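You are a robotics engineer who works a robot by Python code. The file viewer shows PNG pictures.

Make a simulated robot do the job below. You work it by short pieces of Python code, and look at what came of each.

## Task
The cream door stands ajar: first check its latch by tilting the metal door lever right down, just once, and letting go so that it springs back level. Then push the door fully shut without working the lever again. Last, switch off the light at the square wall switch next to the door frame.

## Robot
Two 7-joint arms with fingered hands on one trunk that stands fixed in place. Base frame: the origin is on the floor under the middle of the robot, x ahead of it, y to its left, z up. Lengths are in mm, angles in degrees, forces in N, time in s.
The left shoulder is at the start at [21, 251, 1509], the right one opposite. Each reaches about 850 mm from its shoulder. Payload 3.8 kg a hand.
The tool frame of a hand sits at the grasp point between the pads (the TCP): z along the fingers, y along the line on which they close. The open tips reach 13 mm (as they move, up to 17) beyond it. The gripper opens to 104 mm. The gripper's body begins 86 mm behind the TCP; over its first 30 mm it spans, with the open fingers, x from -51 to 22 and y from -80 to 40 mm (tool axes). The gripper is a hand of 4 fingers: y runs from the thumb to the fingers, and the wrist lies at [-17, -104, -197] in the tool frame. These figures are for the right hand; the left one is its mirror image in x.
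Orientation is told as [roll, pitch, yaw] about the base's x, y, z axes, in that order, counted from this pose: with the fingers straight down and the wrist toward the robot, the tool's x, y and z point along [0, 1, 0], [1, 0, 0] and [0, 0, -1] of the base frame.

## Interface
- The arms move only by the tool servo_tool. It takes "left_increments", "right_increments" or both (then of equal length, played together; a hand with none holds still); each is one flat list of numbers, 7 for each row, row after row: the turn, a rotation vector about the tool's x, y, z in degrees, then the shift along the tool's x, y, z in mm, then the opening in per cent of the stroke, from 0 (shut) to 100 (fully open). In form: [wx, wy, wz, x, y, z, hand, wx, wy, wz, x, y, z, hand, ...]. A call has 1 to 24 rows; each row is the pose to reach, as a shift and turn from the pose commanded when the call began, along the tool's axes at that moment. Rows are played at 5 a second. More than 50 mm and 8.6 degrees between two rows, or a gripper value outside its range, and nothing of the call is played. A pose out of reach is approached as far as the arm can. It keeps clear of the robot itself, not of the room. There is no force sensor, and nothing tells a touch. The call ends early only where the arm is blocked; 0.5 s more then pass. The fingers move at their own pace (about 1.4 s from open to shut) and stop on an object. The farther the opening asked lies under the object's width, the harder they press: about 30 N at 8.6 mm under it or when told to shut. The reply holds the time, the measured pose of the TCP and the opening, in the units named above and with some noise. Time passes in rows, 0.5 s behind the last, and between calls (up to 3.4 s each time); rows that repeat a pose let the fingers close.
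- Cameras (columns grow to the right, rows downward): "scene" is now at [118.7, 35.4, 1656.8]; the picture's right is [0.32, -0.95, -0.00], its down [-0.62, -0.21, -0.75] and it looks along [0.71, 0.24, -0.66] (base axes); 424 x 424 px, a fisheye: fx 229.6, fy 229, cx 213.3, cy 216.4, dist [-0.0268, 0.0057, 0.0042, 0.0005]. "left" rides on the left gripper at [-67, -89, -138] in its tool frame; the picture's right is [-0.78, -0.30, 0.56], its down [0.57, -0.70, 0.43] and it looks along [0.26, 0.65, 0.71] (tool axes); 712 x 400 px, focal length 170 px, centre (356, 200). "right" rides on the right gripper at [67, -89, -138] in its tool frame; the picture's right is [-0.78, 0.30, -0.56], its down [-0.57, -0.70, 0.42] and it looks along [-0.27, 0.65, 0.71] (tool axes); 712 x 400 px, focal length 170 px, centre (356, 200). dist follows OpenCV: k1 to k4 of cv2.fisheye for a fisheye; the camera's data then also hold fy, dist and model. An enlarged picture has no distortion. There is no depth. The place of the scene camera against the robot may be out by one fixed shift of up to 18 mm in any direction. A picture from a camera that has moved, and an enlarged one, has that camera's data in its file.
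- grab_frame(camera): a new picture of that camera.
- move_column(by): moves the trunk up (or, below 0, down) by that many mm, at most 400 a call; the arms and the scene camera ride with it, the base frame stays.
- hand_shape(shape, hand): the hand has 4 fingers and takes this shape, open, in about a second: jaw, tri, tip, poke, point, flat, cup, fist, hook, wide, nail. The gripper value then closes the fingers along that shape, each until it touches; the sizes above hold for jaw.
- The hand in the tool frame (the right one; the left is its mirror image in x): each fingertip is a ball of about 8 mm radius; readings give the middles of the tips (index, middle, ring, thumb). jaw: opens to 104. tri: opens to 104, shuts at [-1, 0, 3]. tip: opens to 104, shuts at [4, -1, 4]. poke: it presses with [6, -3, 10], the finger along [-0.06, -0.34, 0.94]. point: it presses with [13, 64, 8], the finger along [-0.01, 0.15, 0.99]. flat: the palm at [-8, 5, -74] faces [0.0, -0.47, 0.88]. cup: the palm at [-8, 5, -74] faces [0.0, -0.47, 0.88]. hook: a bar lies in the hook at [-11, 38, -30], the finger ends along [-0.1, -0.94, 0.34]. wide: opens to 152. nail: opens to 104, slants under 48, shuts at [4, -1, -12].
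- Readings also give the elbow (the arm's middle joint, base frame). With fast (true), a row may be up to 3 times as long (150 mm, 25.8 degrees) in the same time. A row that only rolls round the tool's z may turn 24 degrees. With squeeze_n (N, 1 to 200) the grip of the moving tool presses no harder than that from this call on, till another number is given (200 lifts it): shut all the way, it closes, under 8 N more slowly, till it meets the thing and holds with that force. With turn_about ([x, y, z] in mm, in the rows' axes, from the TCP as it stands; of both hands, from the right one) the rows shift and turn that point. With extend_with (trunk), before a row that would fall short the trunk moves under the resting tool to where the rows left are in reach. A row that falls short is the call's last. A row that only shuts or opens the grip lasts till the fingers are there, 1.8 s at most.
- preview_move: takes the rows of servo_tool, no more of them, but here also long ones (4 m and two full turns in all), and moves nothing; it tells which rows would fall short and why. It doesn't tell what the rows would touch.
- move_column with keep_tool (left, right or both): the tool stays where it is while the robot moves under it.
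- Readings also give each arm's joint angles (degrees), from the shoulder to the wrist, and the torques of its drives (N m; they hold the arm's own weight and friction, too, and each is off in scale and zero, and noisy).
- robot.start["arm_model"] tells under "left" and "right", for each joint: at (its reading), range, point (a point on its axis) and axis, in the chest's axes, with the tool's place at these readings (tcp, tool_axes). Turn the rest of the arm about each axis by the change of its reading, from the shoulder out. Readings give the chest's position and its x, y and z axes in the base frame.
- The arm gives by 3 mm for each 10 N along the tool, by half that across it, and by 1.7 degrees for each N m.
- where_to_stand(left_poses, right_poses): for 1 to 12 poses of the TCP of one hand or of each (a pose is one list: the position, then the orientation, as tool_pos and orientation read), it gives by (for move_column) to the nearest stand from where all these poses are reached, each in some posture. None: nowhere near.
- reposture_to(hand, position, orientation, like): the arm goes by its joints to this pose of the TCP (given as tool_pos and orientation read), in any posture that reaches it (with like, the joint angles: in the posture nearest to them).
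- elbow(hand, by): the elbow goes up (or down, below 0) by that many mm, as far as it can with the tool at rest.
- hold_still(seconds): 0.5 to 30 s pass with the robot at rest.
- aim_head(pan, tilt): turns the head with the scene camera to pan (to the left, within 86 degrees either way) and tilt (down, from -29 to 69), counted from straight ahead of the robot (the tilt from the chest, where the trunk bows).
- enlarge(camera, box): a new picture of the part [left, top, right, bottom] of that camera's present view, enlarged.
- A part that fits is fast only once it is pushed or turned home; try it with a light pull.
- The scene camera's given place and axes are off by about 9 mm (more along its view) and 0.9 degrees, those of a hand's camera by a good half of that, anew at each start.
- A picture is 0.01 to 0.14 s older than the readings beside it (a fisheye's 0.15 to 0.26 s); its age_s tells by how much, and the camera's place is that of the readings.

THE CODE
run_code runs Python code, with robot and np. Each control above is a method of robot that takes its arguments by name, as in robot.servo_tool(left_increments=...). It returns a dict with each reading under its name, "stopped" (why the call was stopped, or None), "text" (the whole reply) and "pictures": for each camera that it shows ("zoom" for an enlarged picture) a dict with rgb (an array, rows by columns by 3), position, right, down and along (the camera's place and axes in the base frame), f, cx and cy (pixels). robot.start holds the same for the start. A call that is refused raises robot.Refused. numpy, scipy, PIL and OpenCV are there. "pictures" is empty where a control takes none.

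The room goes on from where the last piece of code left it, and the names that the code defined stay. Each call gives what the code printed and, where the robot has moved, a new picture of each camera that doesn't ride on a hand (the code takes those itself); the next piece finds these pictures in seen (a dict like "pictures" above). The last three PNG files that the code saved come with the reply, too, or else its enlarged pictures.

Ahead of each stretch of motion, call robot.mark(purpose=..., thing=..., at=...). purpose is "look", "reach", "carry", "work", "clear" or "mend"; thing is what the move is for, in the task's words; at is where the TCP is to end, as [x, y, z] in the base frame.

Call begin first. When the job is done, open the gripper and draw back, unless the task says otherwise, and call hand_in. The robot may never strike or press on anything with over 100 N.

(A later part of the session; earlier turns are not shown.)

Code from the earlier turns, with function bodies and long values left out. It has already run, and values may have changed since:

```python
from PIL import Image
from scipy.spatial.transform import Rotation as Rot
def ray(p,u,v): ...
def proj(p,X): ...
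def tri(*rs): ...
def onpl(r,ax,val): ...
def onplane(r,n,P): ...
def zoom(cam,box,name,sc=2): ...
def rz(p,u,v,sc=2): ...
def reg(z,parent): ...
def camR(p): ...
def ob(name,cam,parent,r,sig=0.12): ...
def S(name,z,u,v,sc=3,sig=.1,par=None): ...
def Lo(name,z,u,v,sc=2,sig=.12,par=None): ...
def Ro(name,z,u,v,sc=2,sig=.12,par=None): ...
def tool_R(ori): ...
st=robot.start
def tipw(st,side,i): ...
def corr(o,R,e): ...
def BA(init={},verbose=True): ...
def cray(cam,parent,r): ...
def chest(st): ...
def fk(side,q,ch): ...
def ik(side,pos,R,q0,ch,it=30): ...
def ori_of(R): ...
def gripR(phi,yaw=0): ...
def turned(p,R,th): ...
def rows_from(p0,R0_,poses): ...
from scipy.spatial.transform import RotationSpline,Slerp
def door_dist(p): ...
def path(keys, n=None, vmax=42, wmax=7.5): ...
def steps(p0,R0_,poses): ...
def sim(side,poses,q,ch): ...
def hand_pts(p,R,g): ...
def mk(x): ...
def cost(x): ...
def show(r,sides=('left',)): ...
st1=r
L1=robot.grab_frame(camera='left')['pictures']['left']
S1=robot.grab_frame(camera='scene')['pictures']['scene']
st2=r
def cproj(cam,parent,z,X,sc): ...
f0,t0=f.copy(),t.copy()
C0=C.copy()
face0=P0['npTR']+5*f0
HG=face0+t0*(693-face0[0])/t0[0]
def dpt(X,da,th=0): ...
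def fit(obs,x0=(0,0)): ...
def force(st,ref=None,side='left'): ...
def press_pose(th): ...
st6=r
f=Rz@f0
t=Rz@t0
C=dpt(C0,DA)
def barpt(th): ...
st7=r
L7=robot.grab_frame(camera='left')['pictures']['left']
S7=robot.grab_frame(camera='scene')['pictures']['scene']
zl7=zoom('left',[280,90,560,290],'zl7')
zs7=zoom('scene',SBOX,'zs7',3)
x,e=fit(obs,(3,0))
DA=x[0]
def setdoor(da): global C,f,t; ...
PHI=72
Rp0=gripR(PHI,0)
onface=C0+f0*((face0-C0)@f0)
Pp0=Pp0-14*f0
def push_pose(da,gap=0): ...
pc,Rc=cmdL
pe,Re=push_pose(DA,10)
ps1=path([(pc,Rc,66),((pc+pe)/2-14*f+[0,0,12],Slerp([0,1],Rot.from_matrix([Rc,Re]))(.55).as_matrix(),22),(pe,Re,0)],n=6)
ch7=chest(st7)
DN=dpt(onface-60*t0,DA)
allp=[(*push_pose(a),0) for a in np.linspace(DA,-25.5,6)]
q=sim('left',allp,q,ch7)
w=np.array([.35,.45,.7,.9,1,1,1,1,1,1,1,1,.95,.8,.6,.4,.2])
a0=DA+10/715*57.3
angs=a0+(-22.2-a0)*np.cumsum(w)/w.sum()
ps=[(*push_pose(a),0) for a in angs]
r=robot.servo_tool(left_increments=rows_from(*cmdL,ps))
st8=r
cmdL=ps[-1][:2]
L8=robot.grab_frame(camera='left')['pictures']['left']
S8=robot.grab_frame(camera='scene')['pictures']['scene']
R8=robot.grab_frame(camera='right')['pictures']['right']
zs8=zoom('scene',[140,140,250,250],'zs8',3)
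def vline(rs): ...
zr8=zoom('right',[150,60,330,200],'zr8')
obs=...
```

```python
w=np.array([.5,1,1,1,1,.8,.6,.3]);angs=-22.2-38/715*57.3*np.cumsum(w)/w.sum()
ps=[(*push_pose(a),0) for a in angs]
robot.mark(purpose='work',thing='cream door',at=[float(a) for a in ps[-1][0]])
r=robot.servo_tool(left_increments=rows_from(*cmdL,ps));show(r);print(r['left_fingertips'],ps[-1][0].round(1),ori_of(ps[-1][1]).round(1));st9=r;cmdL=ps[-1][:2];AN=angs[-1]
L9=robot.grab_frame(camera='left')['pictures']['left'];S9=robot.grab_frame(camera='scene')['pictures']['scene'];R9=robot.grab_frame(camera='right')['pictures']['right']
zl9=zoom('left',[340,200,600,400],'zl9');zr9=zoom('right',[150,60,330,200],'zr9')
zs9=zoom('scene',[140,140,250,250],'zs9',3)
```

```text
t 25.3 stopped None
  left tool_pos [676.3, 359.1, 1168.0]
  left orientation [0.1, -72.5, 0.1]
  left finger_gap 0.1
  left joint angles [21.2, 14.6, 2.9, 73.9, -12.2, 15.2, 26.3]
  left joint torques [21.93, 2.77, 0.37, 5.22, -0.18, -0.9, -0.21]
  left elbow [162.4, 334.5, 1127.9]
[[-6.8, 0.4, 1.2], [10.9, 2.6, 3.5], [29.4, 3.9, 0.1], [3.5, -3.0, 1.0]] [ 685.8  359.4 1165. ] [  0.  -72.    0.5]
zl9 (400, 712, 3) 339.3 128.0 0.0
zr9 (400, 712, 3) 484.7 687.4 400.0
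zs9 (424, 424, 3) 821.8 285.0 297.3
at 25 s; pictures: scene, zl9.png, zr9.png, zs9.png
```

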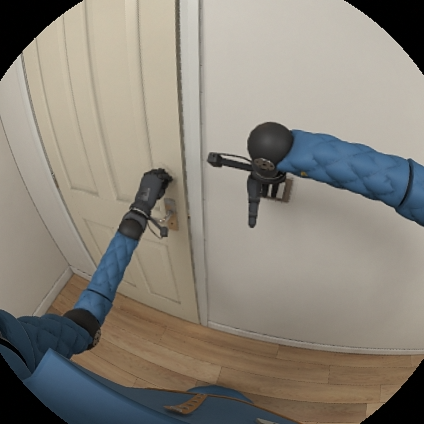

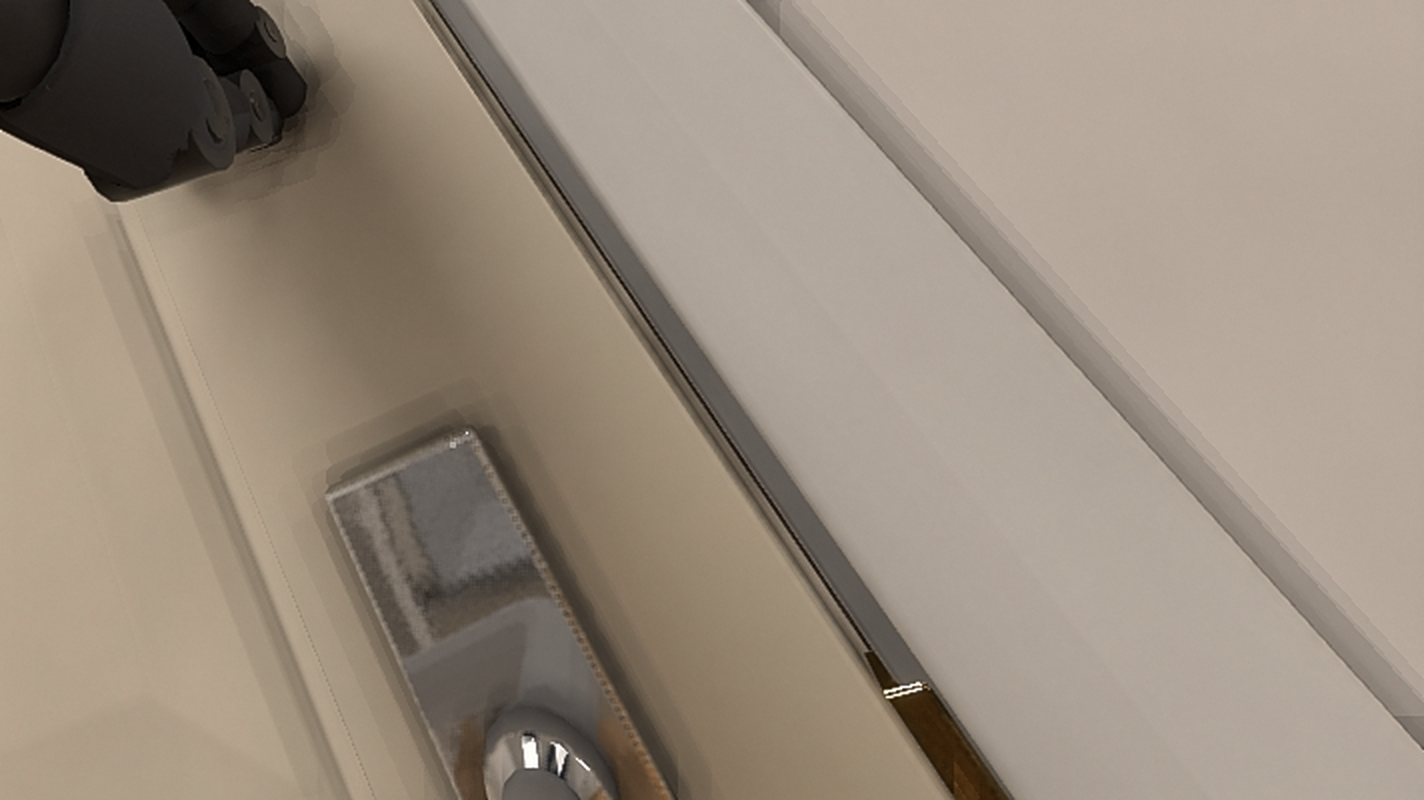

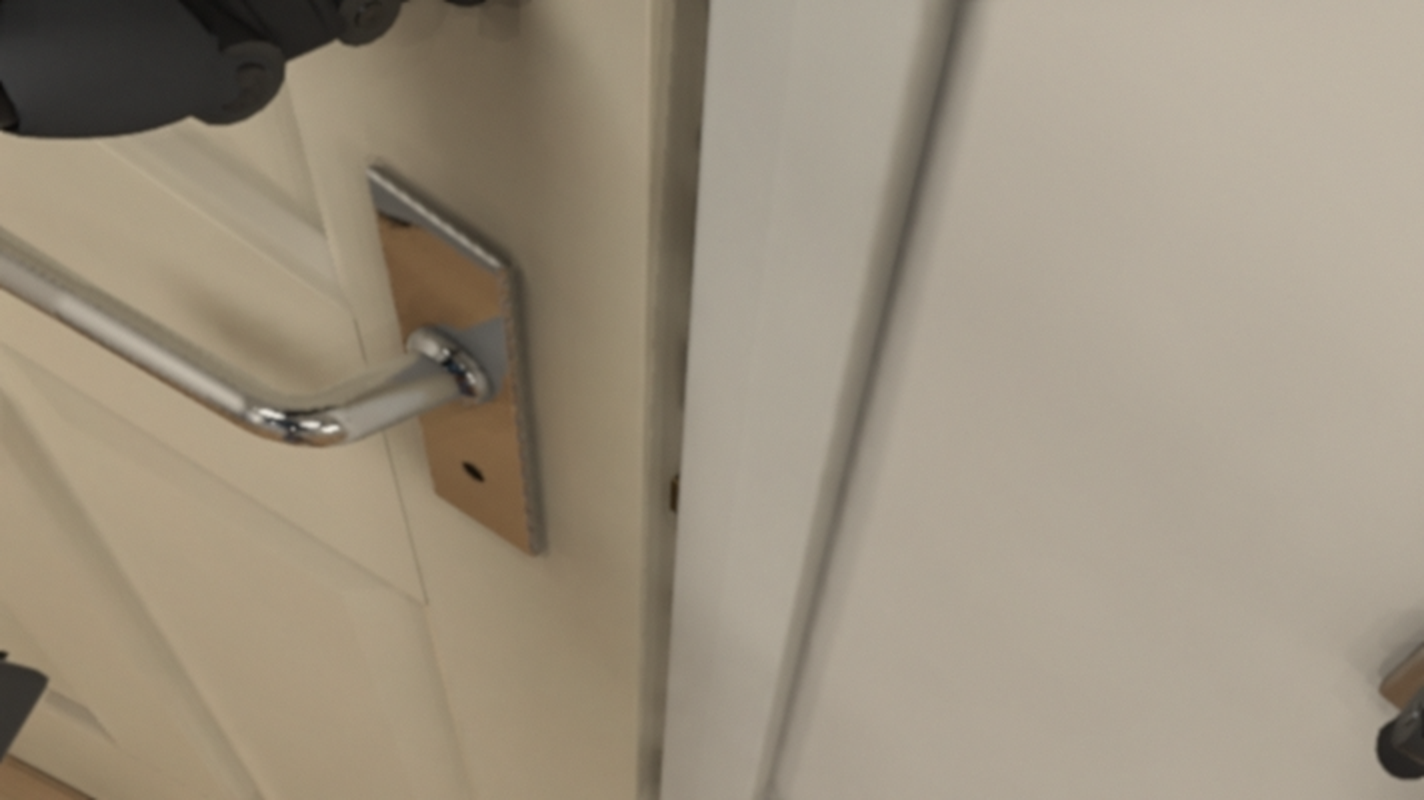

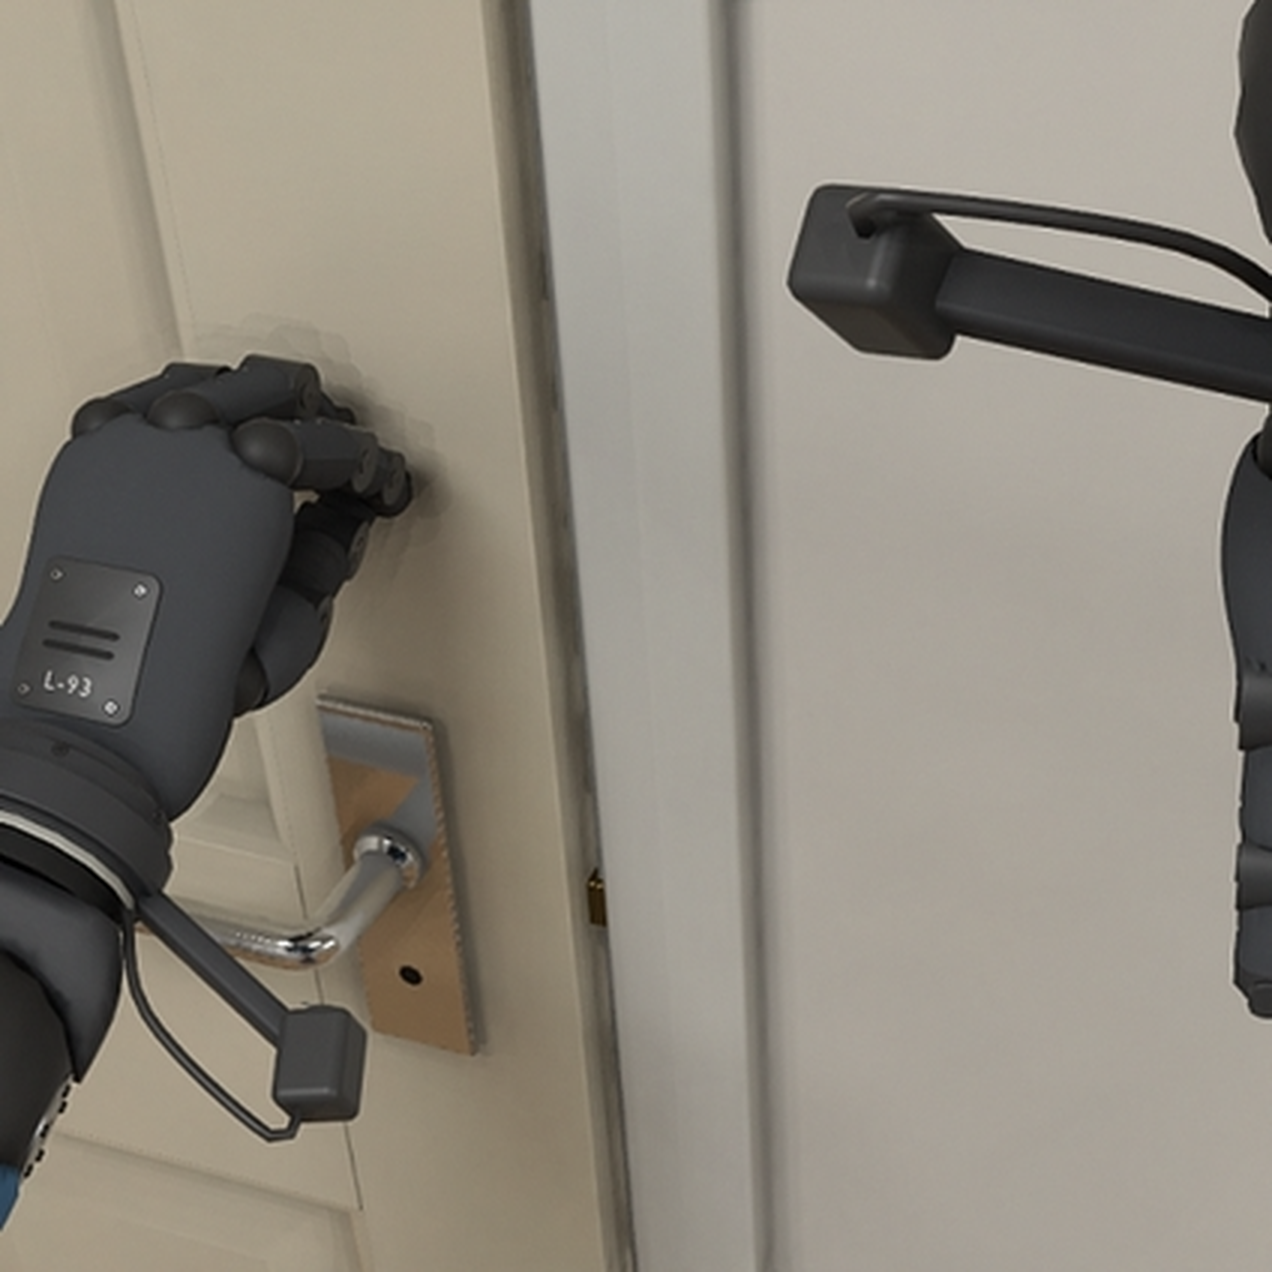

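```python
zt=zoom('left',[100,0,330,170],'zt')
zb=zoom('scene',[85,240,235,350],'zb',3)
zlat=zoom('left',[450,335,566,400],'zlat')
print('door edge',vline([cray('l',L9,rz(zl9,414,0)),cray('l',L9,rz(zl9,950,800)),cray('s',S9,rz(zs9,508,260,3)),cray('s',S9,rz(zs9,558,800,3)),cray('r',R9,rz(zr9,650,20)),cray('r',R9,rz(zr9,638,780))]))
print('frame inner',vline([cray('l',L9,rz(zl9,465,0)),cray('l',L9,rz(zl9,1013,800)),cray('s',S9,rz(zs9,549,260,3)),cray('s',S9,rz(zs9,599,800,3)),cray('r',R9,rz(zr9,709,20)),cray('r',R9,rz(zr9,661,780))]))
obs=[(n,0,cray('s',S9,rz(zs9,*l,3))) for n,l in [('npTR',(430,724)),('npTL',(320,699)),('npBR',(474,1053)),('key',(410,974))]]+[(n,0,cray('l',L9,rz(zl9,*l))) for n,l in [('npTR',(470,430)),('npTL',(328,494))]]
print(fit(obs,(-22,0)))
```

```text
zt (400, 712, 3) 399.1 687.8 470.6
zb (424, 424, 3) 499.3 369.6 -7.1
zlat (400, 712, 3) 1041.2 -577.0 -827.6
door edge (array([683.6, 309.2]), array([-0.4,  0.5,  0.3, -0.5, -0.2,  0.4]))
frame inner (array([689.6, 299.6]), array([ 0.5, -1. ,  0. ,  1.3, -0.2, -0.8]))
(array([-24.1794157,   0.       ]), array([1.5, 1.5, 0.5, 0.7, 1.9, 1.8]))
at 25 s; pictures: zt.png, zb.png, zlat.png
```

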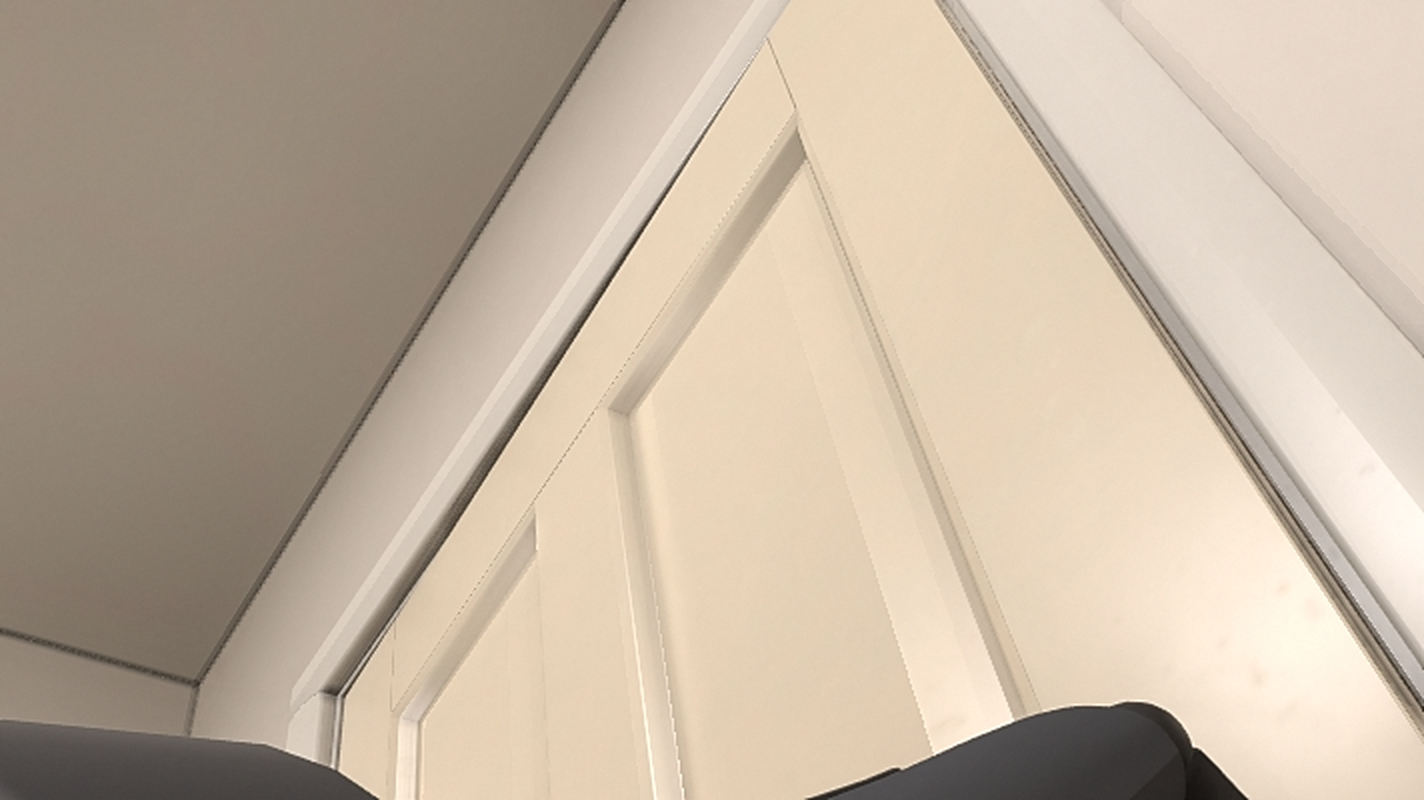

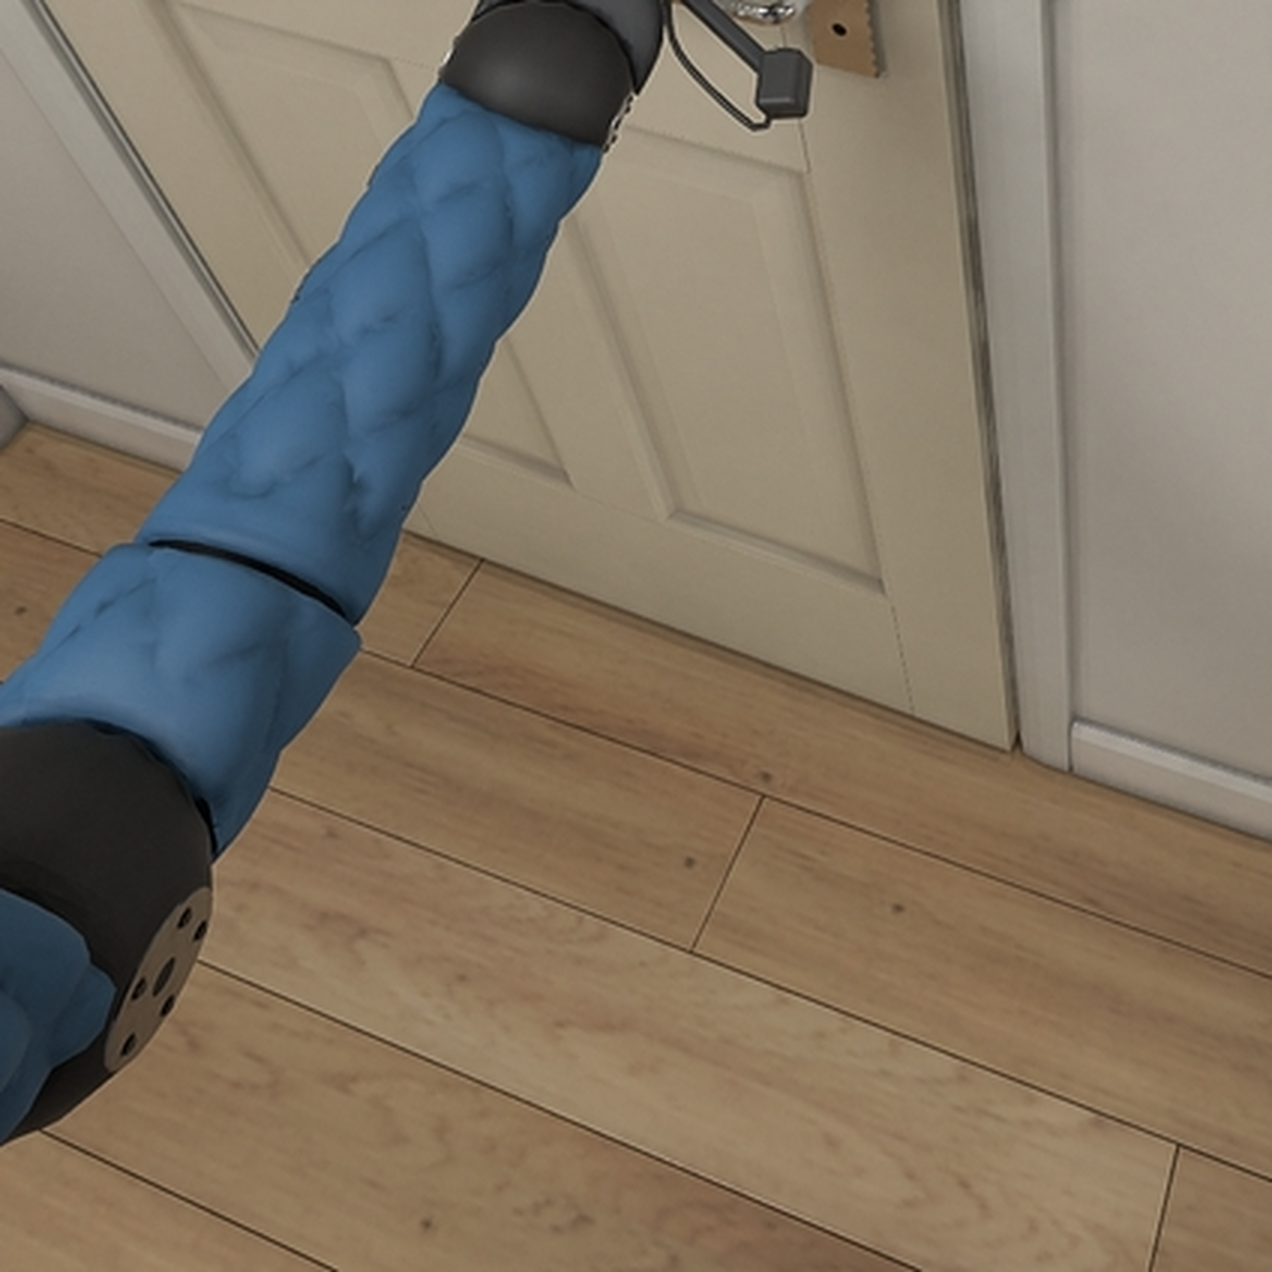

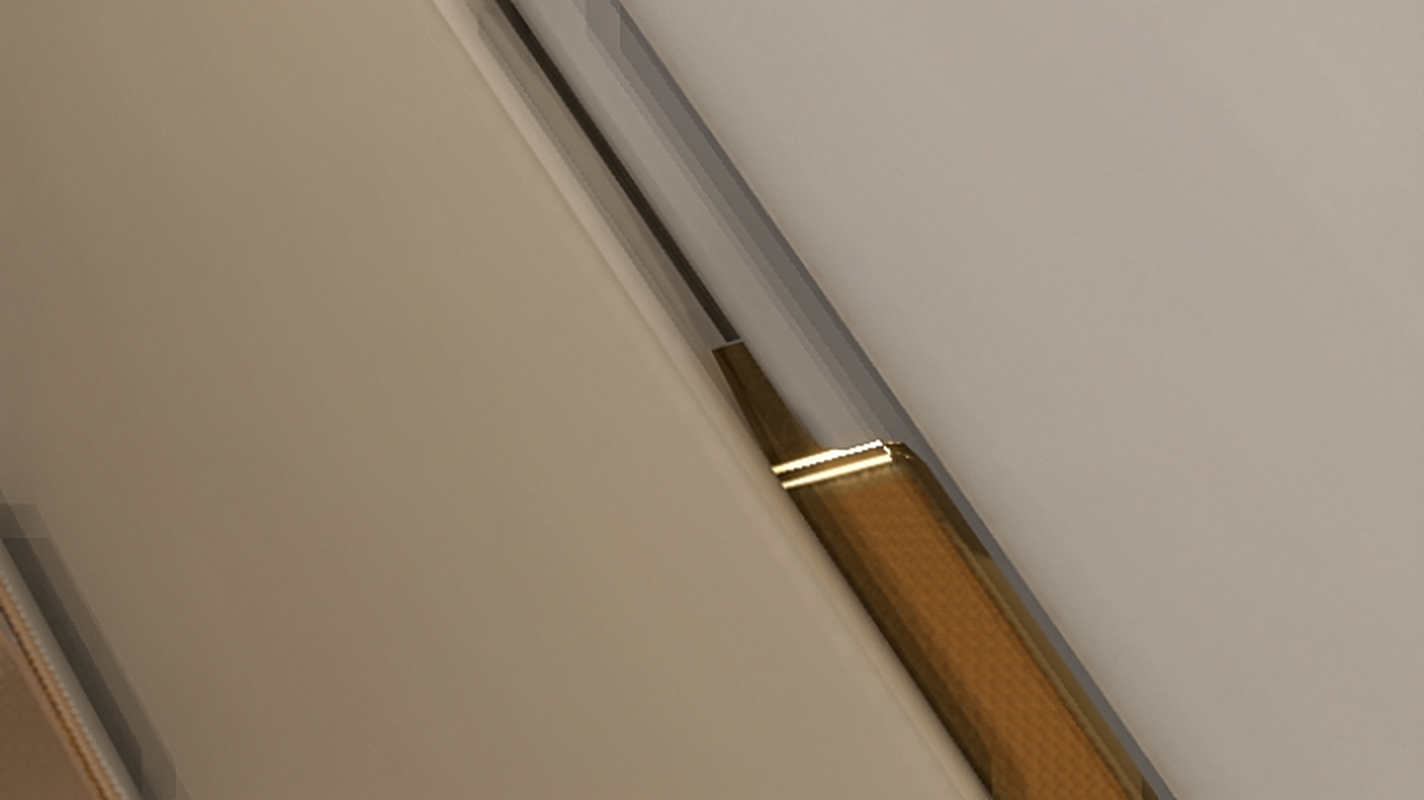

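```python
def ln(pts,cam,par,z,zz,sc=2): return [onpl(cray(cam,par,rz(z,u,v,sc)),2,zz) for u,v in pts]
for zz in (2000,):
    print('door top',ln([(341,697),(396,623),(560,366),(768,38)],'l',L9,zt,zz))
    print('rail line',ln([(395,708),(536,497),(610,403),(796,107)],'l',L9,zt,zz-100))
    print('casing low',ln([(322,690),(540,357),(772,0)],'l',L9,zt,zz+8))
    print('ceiling',ln([(200,680),(420,330),(626,0)],'l',L9,zt,2400))
print('door bottom',ln([(408,528),(700,637),(1010,751)],'s',S9,zb,8,3))
print('plank',ln([(0,520),(414,667),(764,795),(1272,977)],'s',S9,zb,0,3))
print('skirt',ln([(28,420),(180,472),(1072,772),(1272,842)],'s',S9,zb,0,3))
```

```text
door top [array([ 702. , 1100.8, 2000. ]), array([ 703.5,  998.2, 2000. ]), array([ 697.1,  704.4, 2000. ]), array([ 690.3,  417.7, 2000. ])]
rail line [array([ 707.3, 1004. , 1900. ]), array([ 702. ,  759.8, 1900. ]), array([ 704.3,  661.9, 1900. ]), array([ 694.5,  420.1, 1900. ])]
casing low [array([ 692.3, 1106.4, 2008. ]), array([ 688.2,  710.6, 2008. ]), array([ 684.3,  400. , 2008. ])]
ceiling [array([ 690.3, 1505.6, 2400. ]), array([ 691.8,  939.9, 2400. ]), array([ 692.2,  543.8, 2400. ])]
door bottom [array([ 701.2, 1025.8,    8. ]), array([691.5, 657.9,   8. ]), array([683.8, 309.8,   8. ])]
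plank [array([ 573.1, 1469.1,    0. ]), array([576.1, 926.3,   0. ]), array([575.2, 524.1,   0. ]), array([577. ,  19.8,   0. ])]
skirt [array([ 682.3, 1543.9,   -0. ]), array([ 682.3, 1323. ,    0. ]), array([686.8, 246.3,   0. ]), array([685.3,  45. ,   0. ])]
at 25 s; pictures: none, as the robot has not moved
```

```python
w=np.array([.7,1,1,1,.6]);angs=AN-13/715*57.3*np.cumsum(w)/w.sum()
ps=[(*push_pose(a),0) for a in angs]
robot.mark(purpose='work',thing='cream door',at=[float(a) for a in ps[-1][0]])
r=robot.servo_tool(left_increments=rows_from(*cmdL,ps));show(r);print(r['left_fingertips'],ps[-1][0].round(1),ori_of(ps[-1][1]).round(1));st10=r;cmdL=ps[-1][:2];AN=angs[-1]
L10=robot.grab_frame(camera='left')['pictures']['left'];S10=robot.grab_frame(camera='scene')['pictures']['scene'];R10=robot.grab_frame(camera='right')['pictures']['right']
zt10=zoom('left',[100,0,330,170],'zt10');zr10=zoom('right',[150,60,330,200],'zr10')
zs10=zoom('scene',[140,140,250,250],'zs10',3)
```

```text
t 26.6 stopped None
  left tool_pos [681.8, 360.1, 1169.9]
  left orientation [-0.4, -72.5, 1.2]
  left finger_gap 0.1
  left joint angles [23.0, 13.7, 3.2, 71.7, -12.5, 15.3, 25.4]
  left joint torques [26.38, 3.31, -0.48, 4.64, -0.21, -1.88, -0.36]
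  left elbow [169.7, 329.4, 1128.1]
[[-7.2, -1.6, 0.8], [10.7, 1.6, 2.1], [29.4, 3.9, 0.1], [2.8, -3.7, 0.7]] [ 698.8  359.3 1165. ] [  0.  -72.    1.6]
zt10 (400, 712, 3) 399.1 687.8 470.6
zr10 (400, 712, 3) 484.7 687.4 400.0
zs10 (424, 424, 3) 821.8 285.0 297.3
at 27 s; pictures: scene, zt10.png, zr10.png, zs10.png
```

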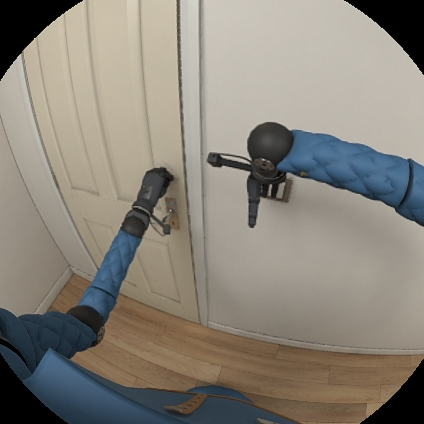

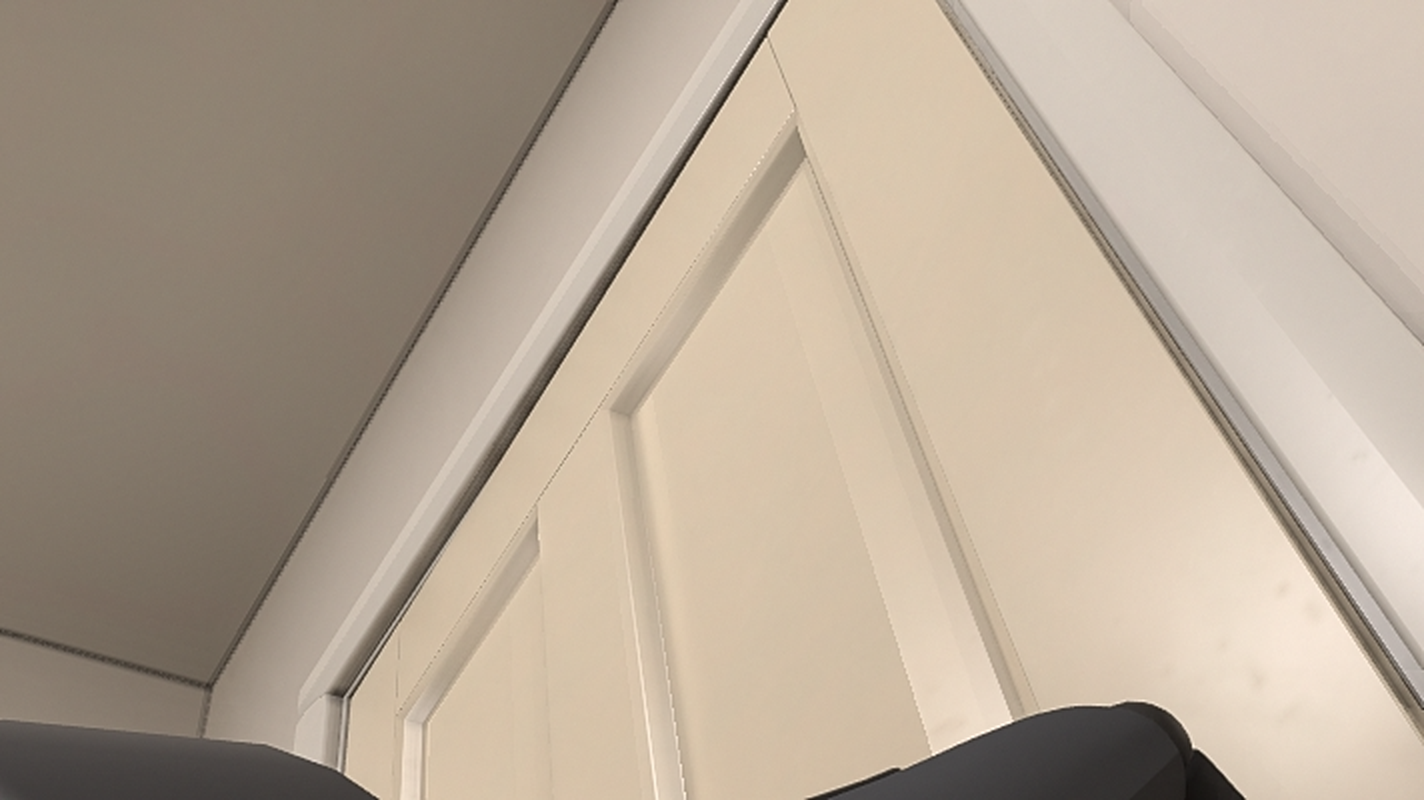

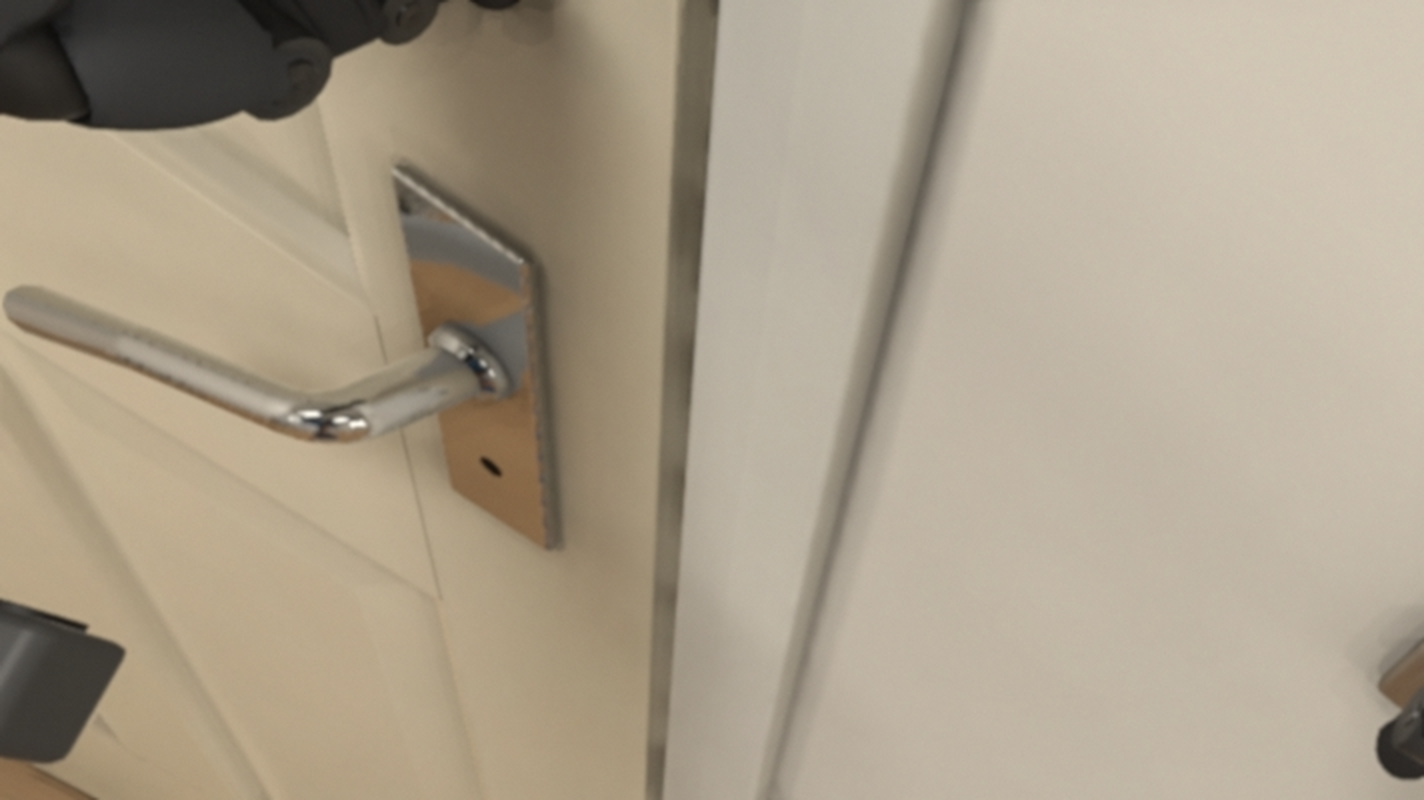

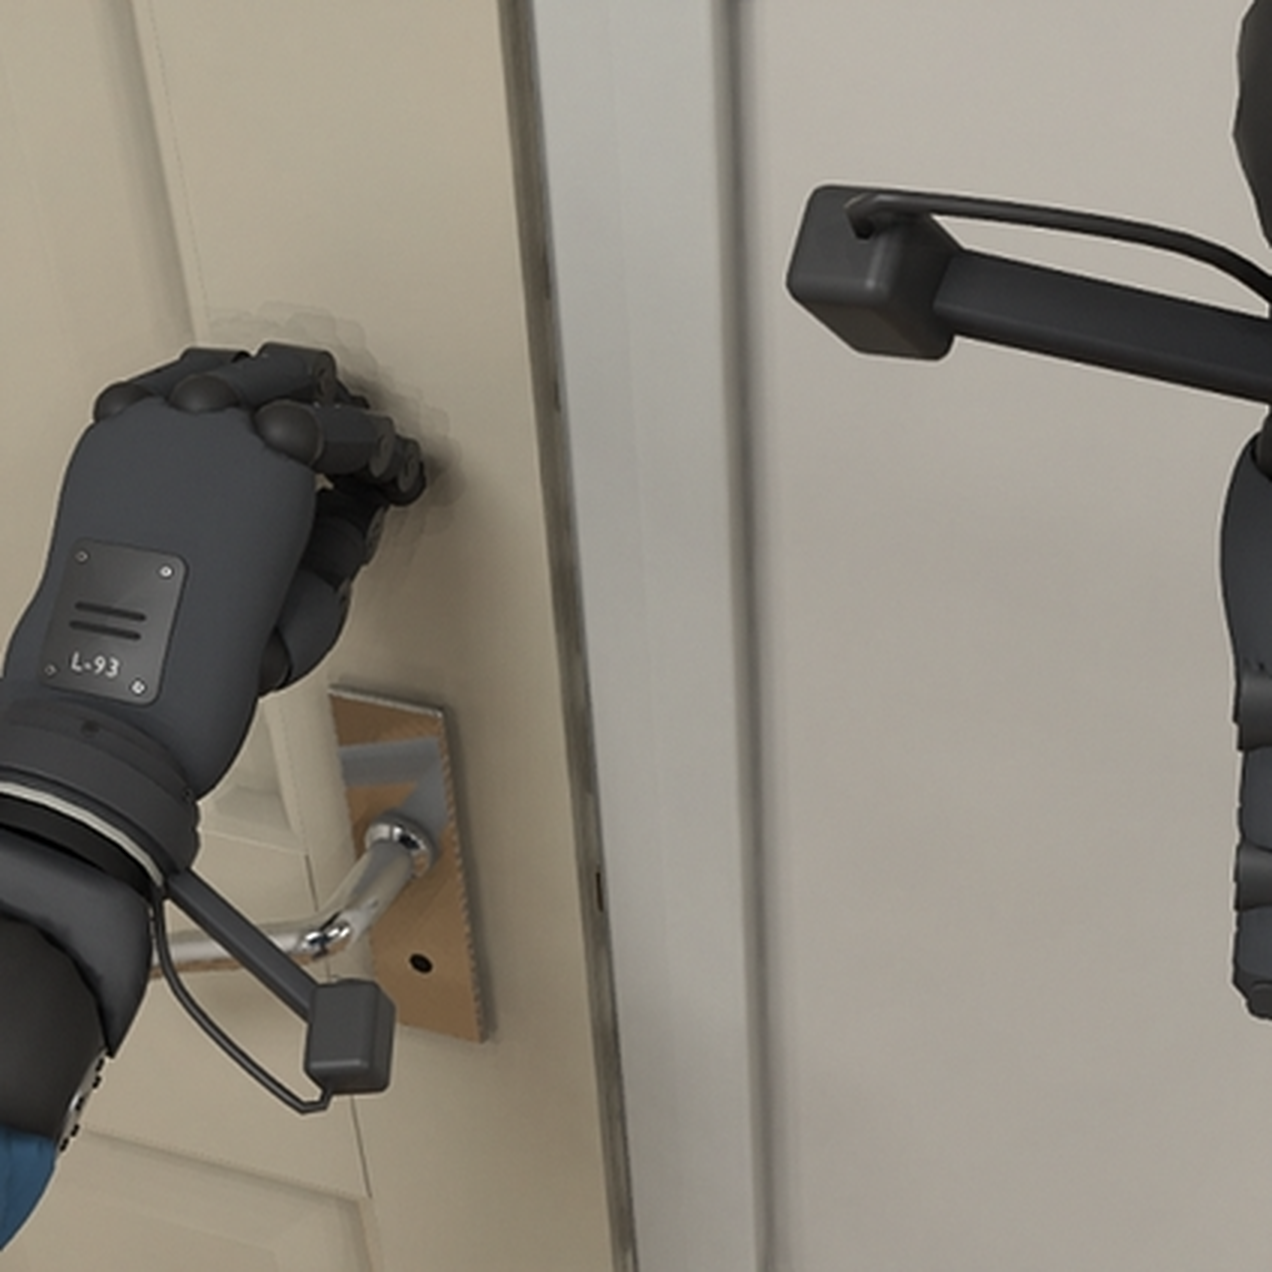

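```python
def dfit9(Sx,zsx,Rx,zrx,sp,rp):
    obs=[(n,lev,cray('s',Sx,rz(zsx,*l,3))) for n,lev,l in sp]+[(n,lev,cray('r',Rx,rz(zrx,*l))) for n,lev,l in rp]
    return fit(obs,(-24,5))
print(8,dfit9(S8,zs8,R8,zr8,[('npTR',0,(390,767)),('npTL',0,(279,738)),('npBR',0,(440,1094)),('key',0,(376,1014)),('nearB',1,(88,942))],[('npTR',0,(438,291)),('npTL',0,(298,189)),('npBR',0,(486,581)),('key',0,(422,496)),('nearB',1,(15,325))]))
print(9,dfit9(S9,zs9,R9,zr9,[('npTR',0,(430,724)),('npTL',0,(320,699)),('npBR',0,(474,1053)),('key',0,(410,974))],[('npTR',0,(504,269)),('npTL',0,(372,173)),('npBR',0,(535,554)),('key',0,(473,472)),('nearB',1,(75,303))]))
print(10,dfit9(S10,zs10,R10,zr10,[('npTR',0,(441,712)),('npTL',0,(331,690)),('npBR',0,(483,1042)),('key',0,(420,962))],[('npTR',0,(525,263)),('npTL',0,(394,170)),('npBR',0,(551,548)),('key',0,(490,466)),('nearB',1,(130,343)),('nearT',1,(18,303))]))
# gravity model from unloaded readings
def greg(s_):
    p,R,pts,axs=fk('left',s_['left_joint angles'],chest(s_));g=np.array([0,0,9.81]);cols=[]
    for c,nj in(((pts[1]+pts[3])/2,3),((pts[3]+pts[5])/2,5),(p+R@[0,-50,-130],7)):
        cols.append([np.cross(axs[j],(c-pts[j])/1000)@g if j<nj else 0 for j in range(7)])
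    return np.array(cols).T
free=[st,st1,st2,st7,st8]
A=np.vstack([greg(s_) for s_ in free]);b=np.concatenate([s_['left_joint torques'] for s_ in free]);m=np.linalg.lstsq(A,b,rcond=None)[0];print('masses',m,(A@m-b).reshape(-1,7).round(1))
def Fest(s_,ref=st8):
    d=np.array(s_['left_joint torques'])-greg(s_)@m-(np.array(ref['left_joint torques'])-greg(ref)@m)
    J=force(s_);W=1/np.array([1.2,1.2,.8,.8,.3,.3,.1]);F=np.linalg.lstsq(J*W[:,None],d*W,rcond=None)[0];return F.round(1),(J@F-d).round(1)
for s_ in(st6,st9,st10):print(Fest(s_))
print('door top',ln([(347,699),(400,627),(560,369),(768,35)],'l',L10,zt10,2000))
print('casing low',ln([(328,693),(540,353),(764,0)],'l',L10,zt10,2008))
zlat=zoom('left',[450,335,566,400],'zlat');zb10=zoom('scene',[85,240,235,350],'zb',3)
```

```text
8 (array([-22.62551427,   4.88025094]), array([3.2, 2.6, 1.7, 1.8, 5.1, 1.6, 1.5, 1.8, 1.5, 6.2]))
9 (array([-24.15375215,   7.5588757 ]), array([1.4, 1.5, 0.3, 0.5, 0.6, 0.7, 1.9, 0.7, 0.7]))
10 (array([-24.63096128,  22.23737832]), array([1. , 1.4, 0.6, 0.2, 1.5, 1.6, 1.7, 0.9, 0.6, 1.3]))
masses [ 8.35621609 -1.26510749  2.62021752] [[-1.5  0.3  1.  -0.3 -0.1  0.4  0.2]
 [ 0.5  0.6  0.5 -0.5  0.5  0.3  0.3]
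 [-0.8  0.6  1.   0.4  0.5  0.1  0.4]
 [-0.5  0.6  1.   0.4  0.4  0.2  0.4]
 [-1.1 -0.5  0.9 -0.4  0.2  0.4  0.2]]
(array([-15.7, -15.4, -16.4]), array([ 0.7,  1.7, -1.2, -0.5,  0.1,  0.1, -0. ]))
(array([33.9,  1. , -3.6]), array([ 0.2,  1.1, -0.3, -0.4,  0.2, -0. ,  0.1]))
(array([52.3,  2.4, -4. ]), array([ 0.4,  0.1,  0.3, -0.6,  0.2,  0. ,  0.1]))
door top [array([ 705.2, 1103.4, 2000. ]), array([ 707.4, 1003.1, 2000. ]), array([ 702. ,  708.2, 2000. ]), array([ 696.9,  417.8, 2000. ])]
casing low [array([ 695.7, 1110.1, 2008. ]), array([ 691.2,  709.3, 2008. ]), array([ 689.1,  405.3, 2008. ])]
zlat (400, 712, 3) 1041.2 -577.0 -827.6
zb (424, 424, 3) 499.3 369.6 -7.1
at 27 s; pictures: zlat.png, zb.png
```

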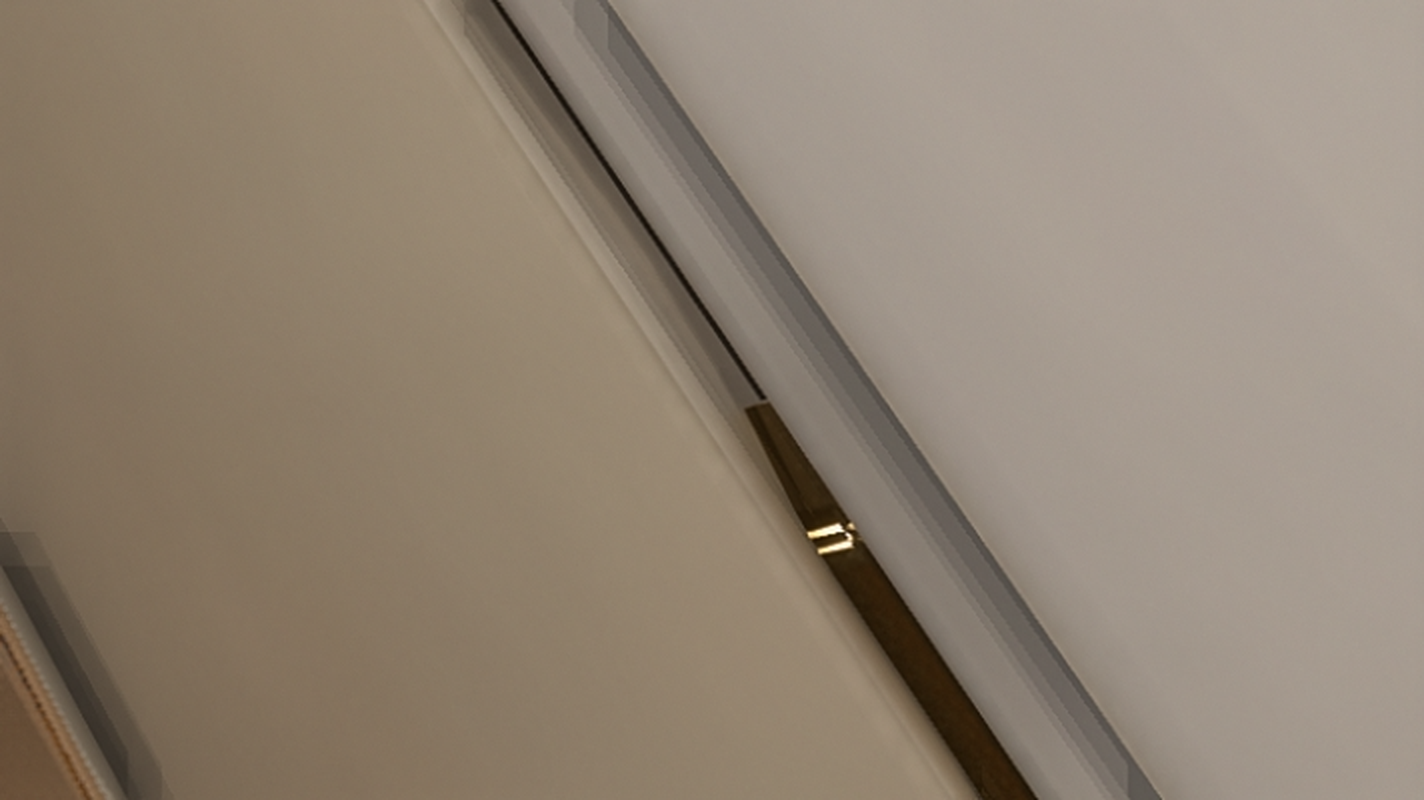

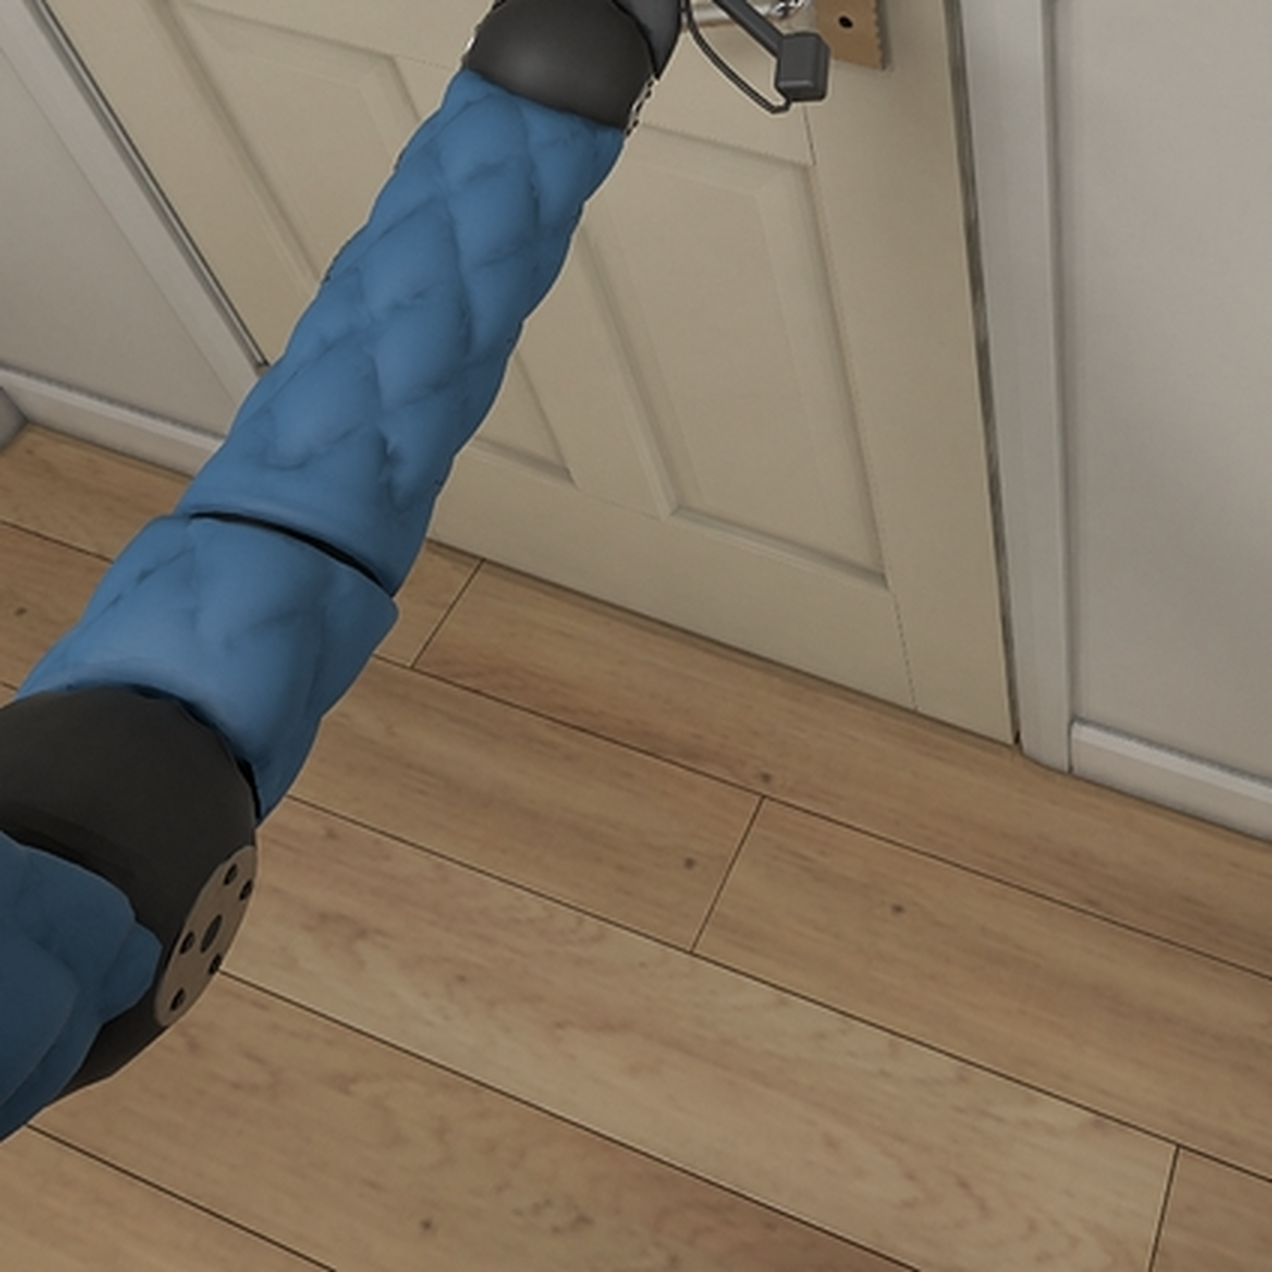

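```python
w=np.array([1,1,1,1.]);angs=AN-6/715*57.3*np.cumsum(w)/w.sum()
Rfix=cmdL[1]
ps=[(push_pose(a)[0],Rfix,0) for a in angs]
robot.mark(purpose='work',thing='cream door',at=[float(a) for a in ps[-1][0]])
r=robot.servo_tool(left_increments=rows_from(*cmdL,ps));show(r);print(r['left_fingertips'],ps[-1][0].round(1),ori_of(ps[-1][1]).round(1),Fest(r));st11=r;cmdL=ps[-1][:2];AN=angs[-1]
L11=robot.grab_frame(camera='left')['pictures']['left'];S11=robot.grab_frame(camera='scene')['pictures']['scene'];R11=robot.grab_frame(camera='right')['pictures']['right']
zt11=zoom('left',[100,0,330,170],'zt11');zr11=zoom('right',[150,60,330,200],'zr11')
zlat=zoom('left',[450,335,566,400],'zlat')
```

```text
t 27.6 stopped None
  left tool_pos [691.4, 359.0, 1168.2]
  left orientation [0.1, -72.5, 1.2]
  left finger_gap 0.1
  left joint angles [24.9, 12.9, 3.7, 68.8, -12.8, 16.5, 24.3]
  left joint torques [23.88, 2.46, 0.32, 4.96, -0.14, -1.33, -0.23]
  left elbow [180.6, 324.2, 1135.7]
[[-7.1, -1.0, 1.9], [10.7, 1.6, 2.1], [29.4, 3.9, 0.1], [2.8, -3.7, 0.7]] [ 704.8  359.4 1165. ] [  0.  -72.    1.6] (array([39.5,  2.3, -4.2]), array([ 0.2,  1.1, -0.4, -0.4,  0.2,  0. ,  0. ]))
zt11 (400, 712, 3) 399.1 687.8 470.6
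zr11 (400, 712, 3) 484.7 687.4 400.0
zlat (400, 712, 3) 1041.2 -577.0 -827.6
at 28 s; pictures: scene, zt11.png, zr11.png, zlat.png
```

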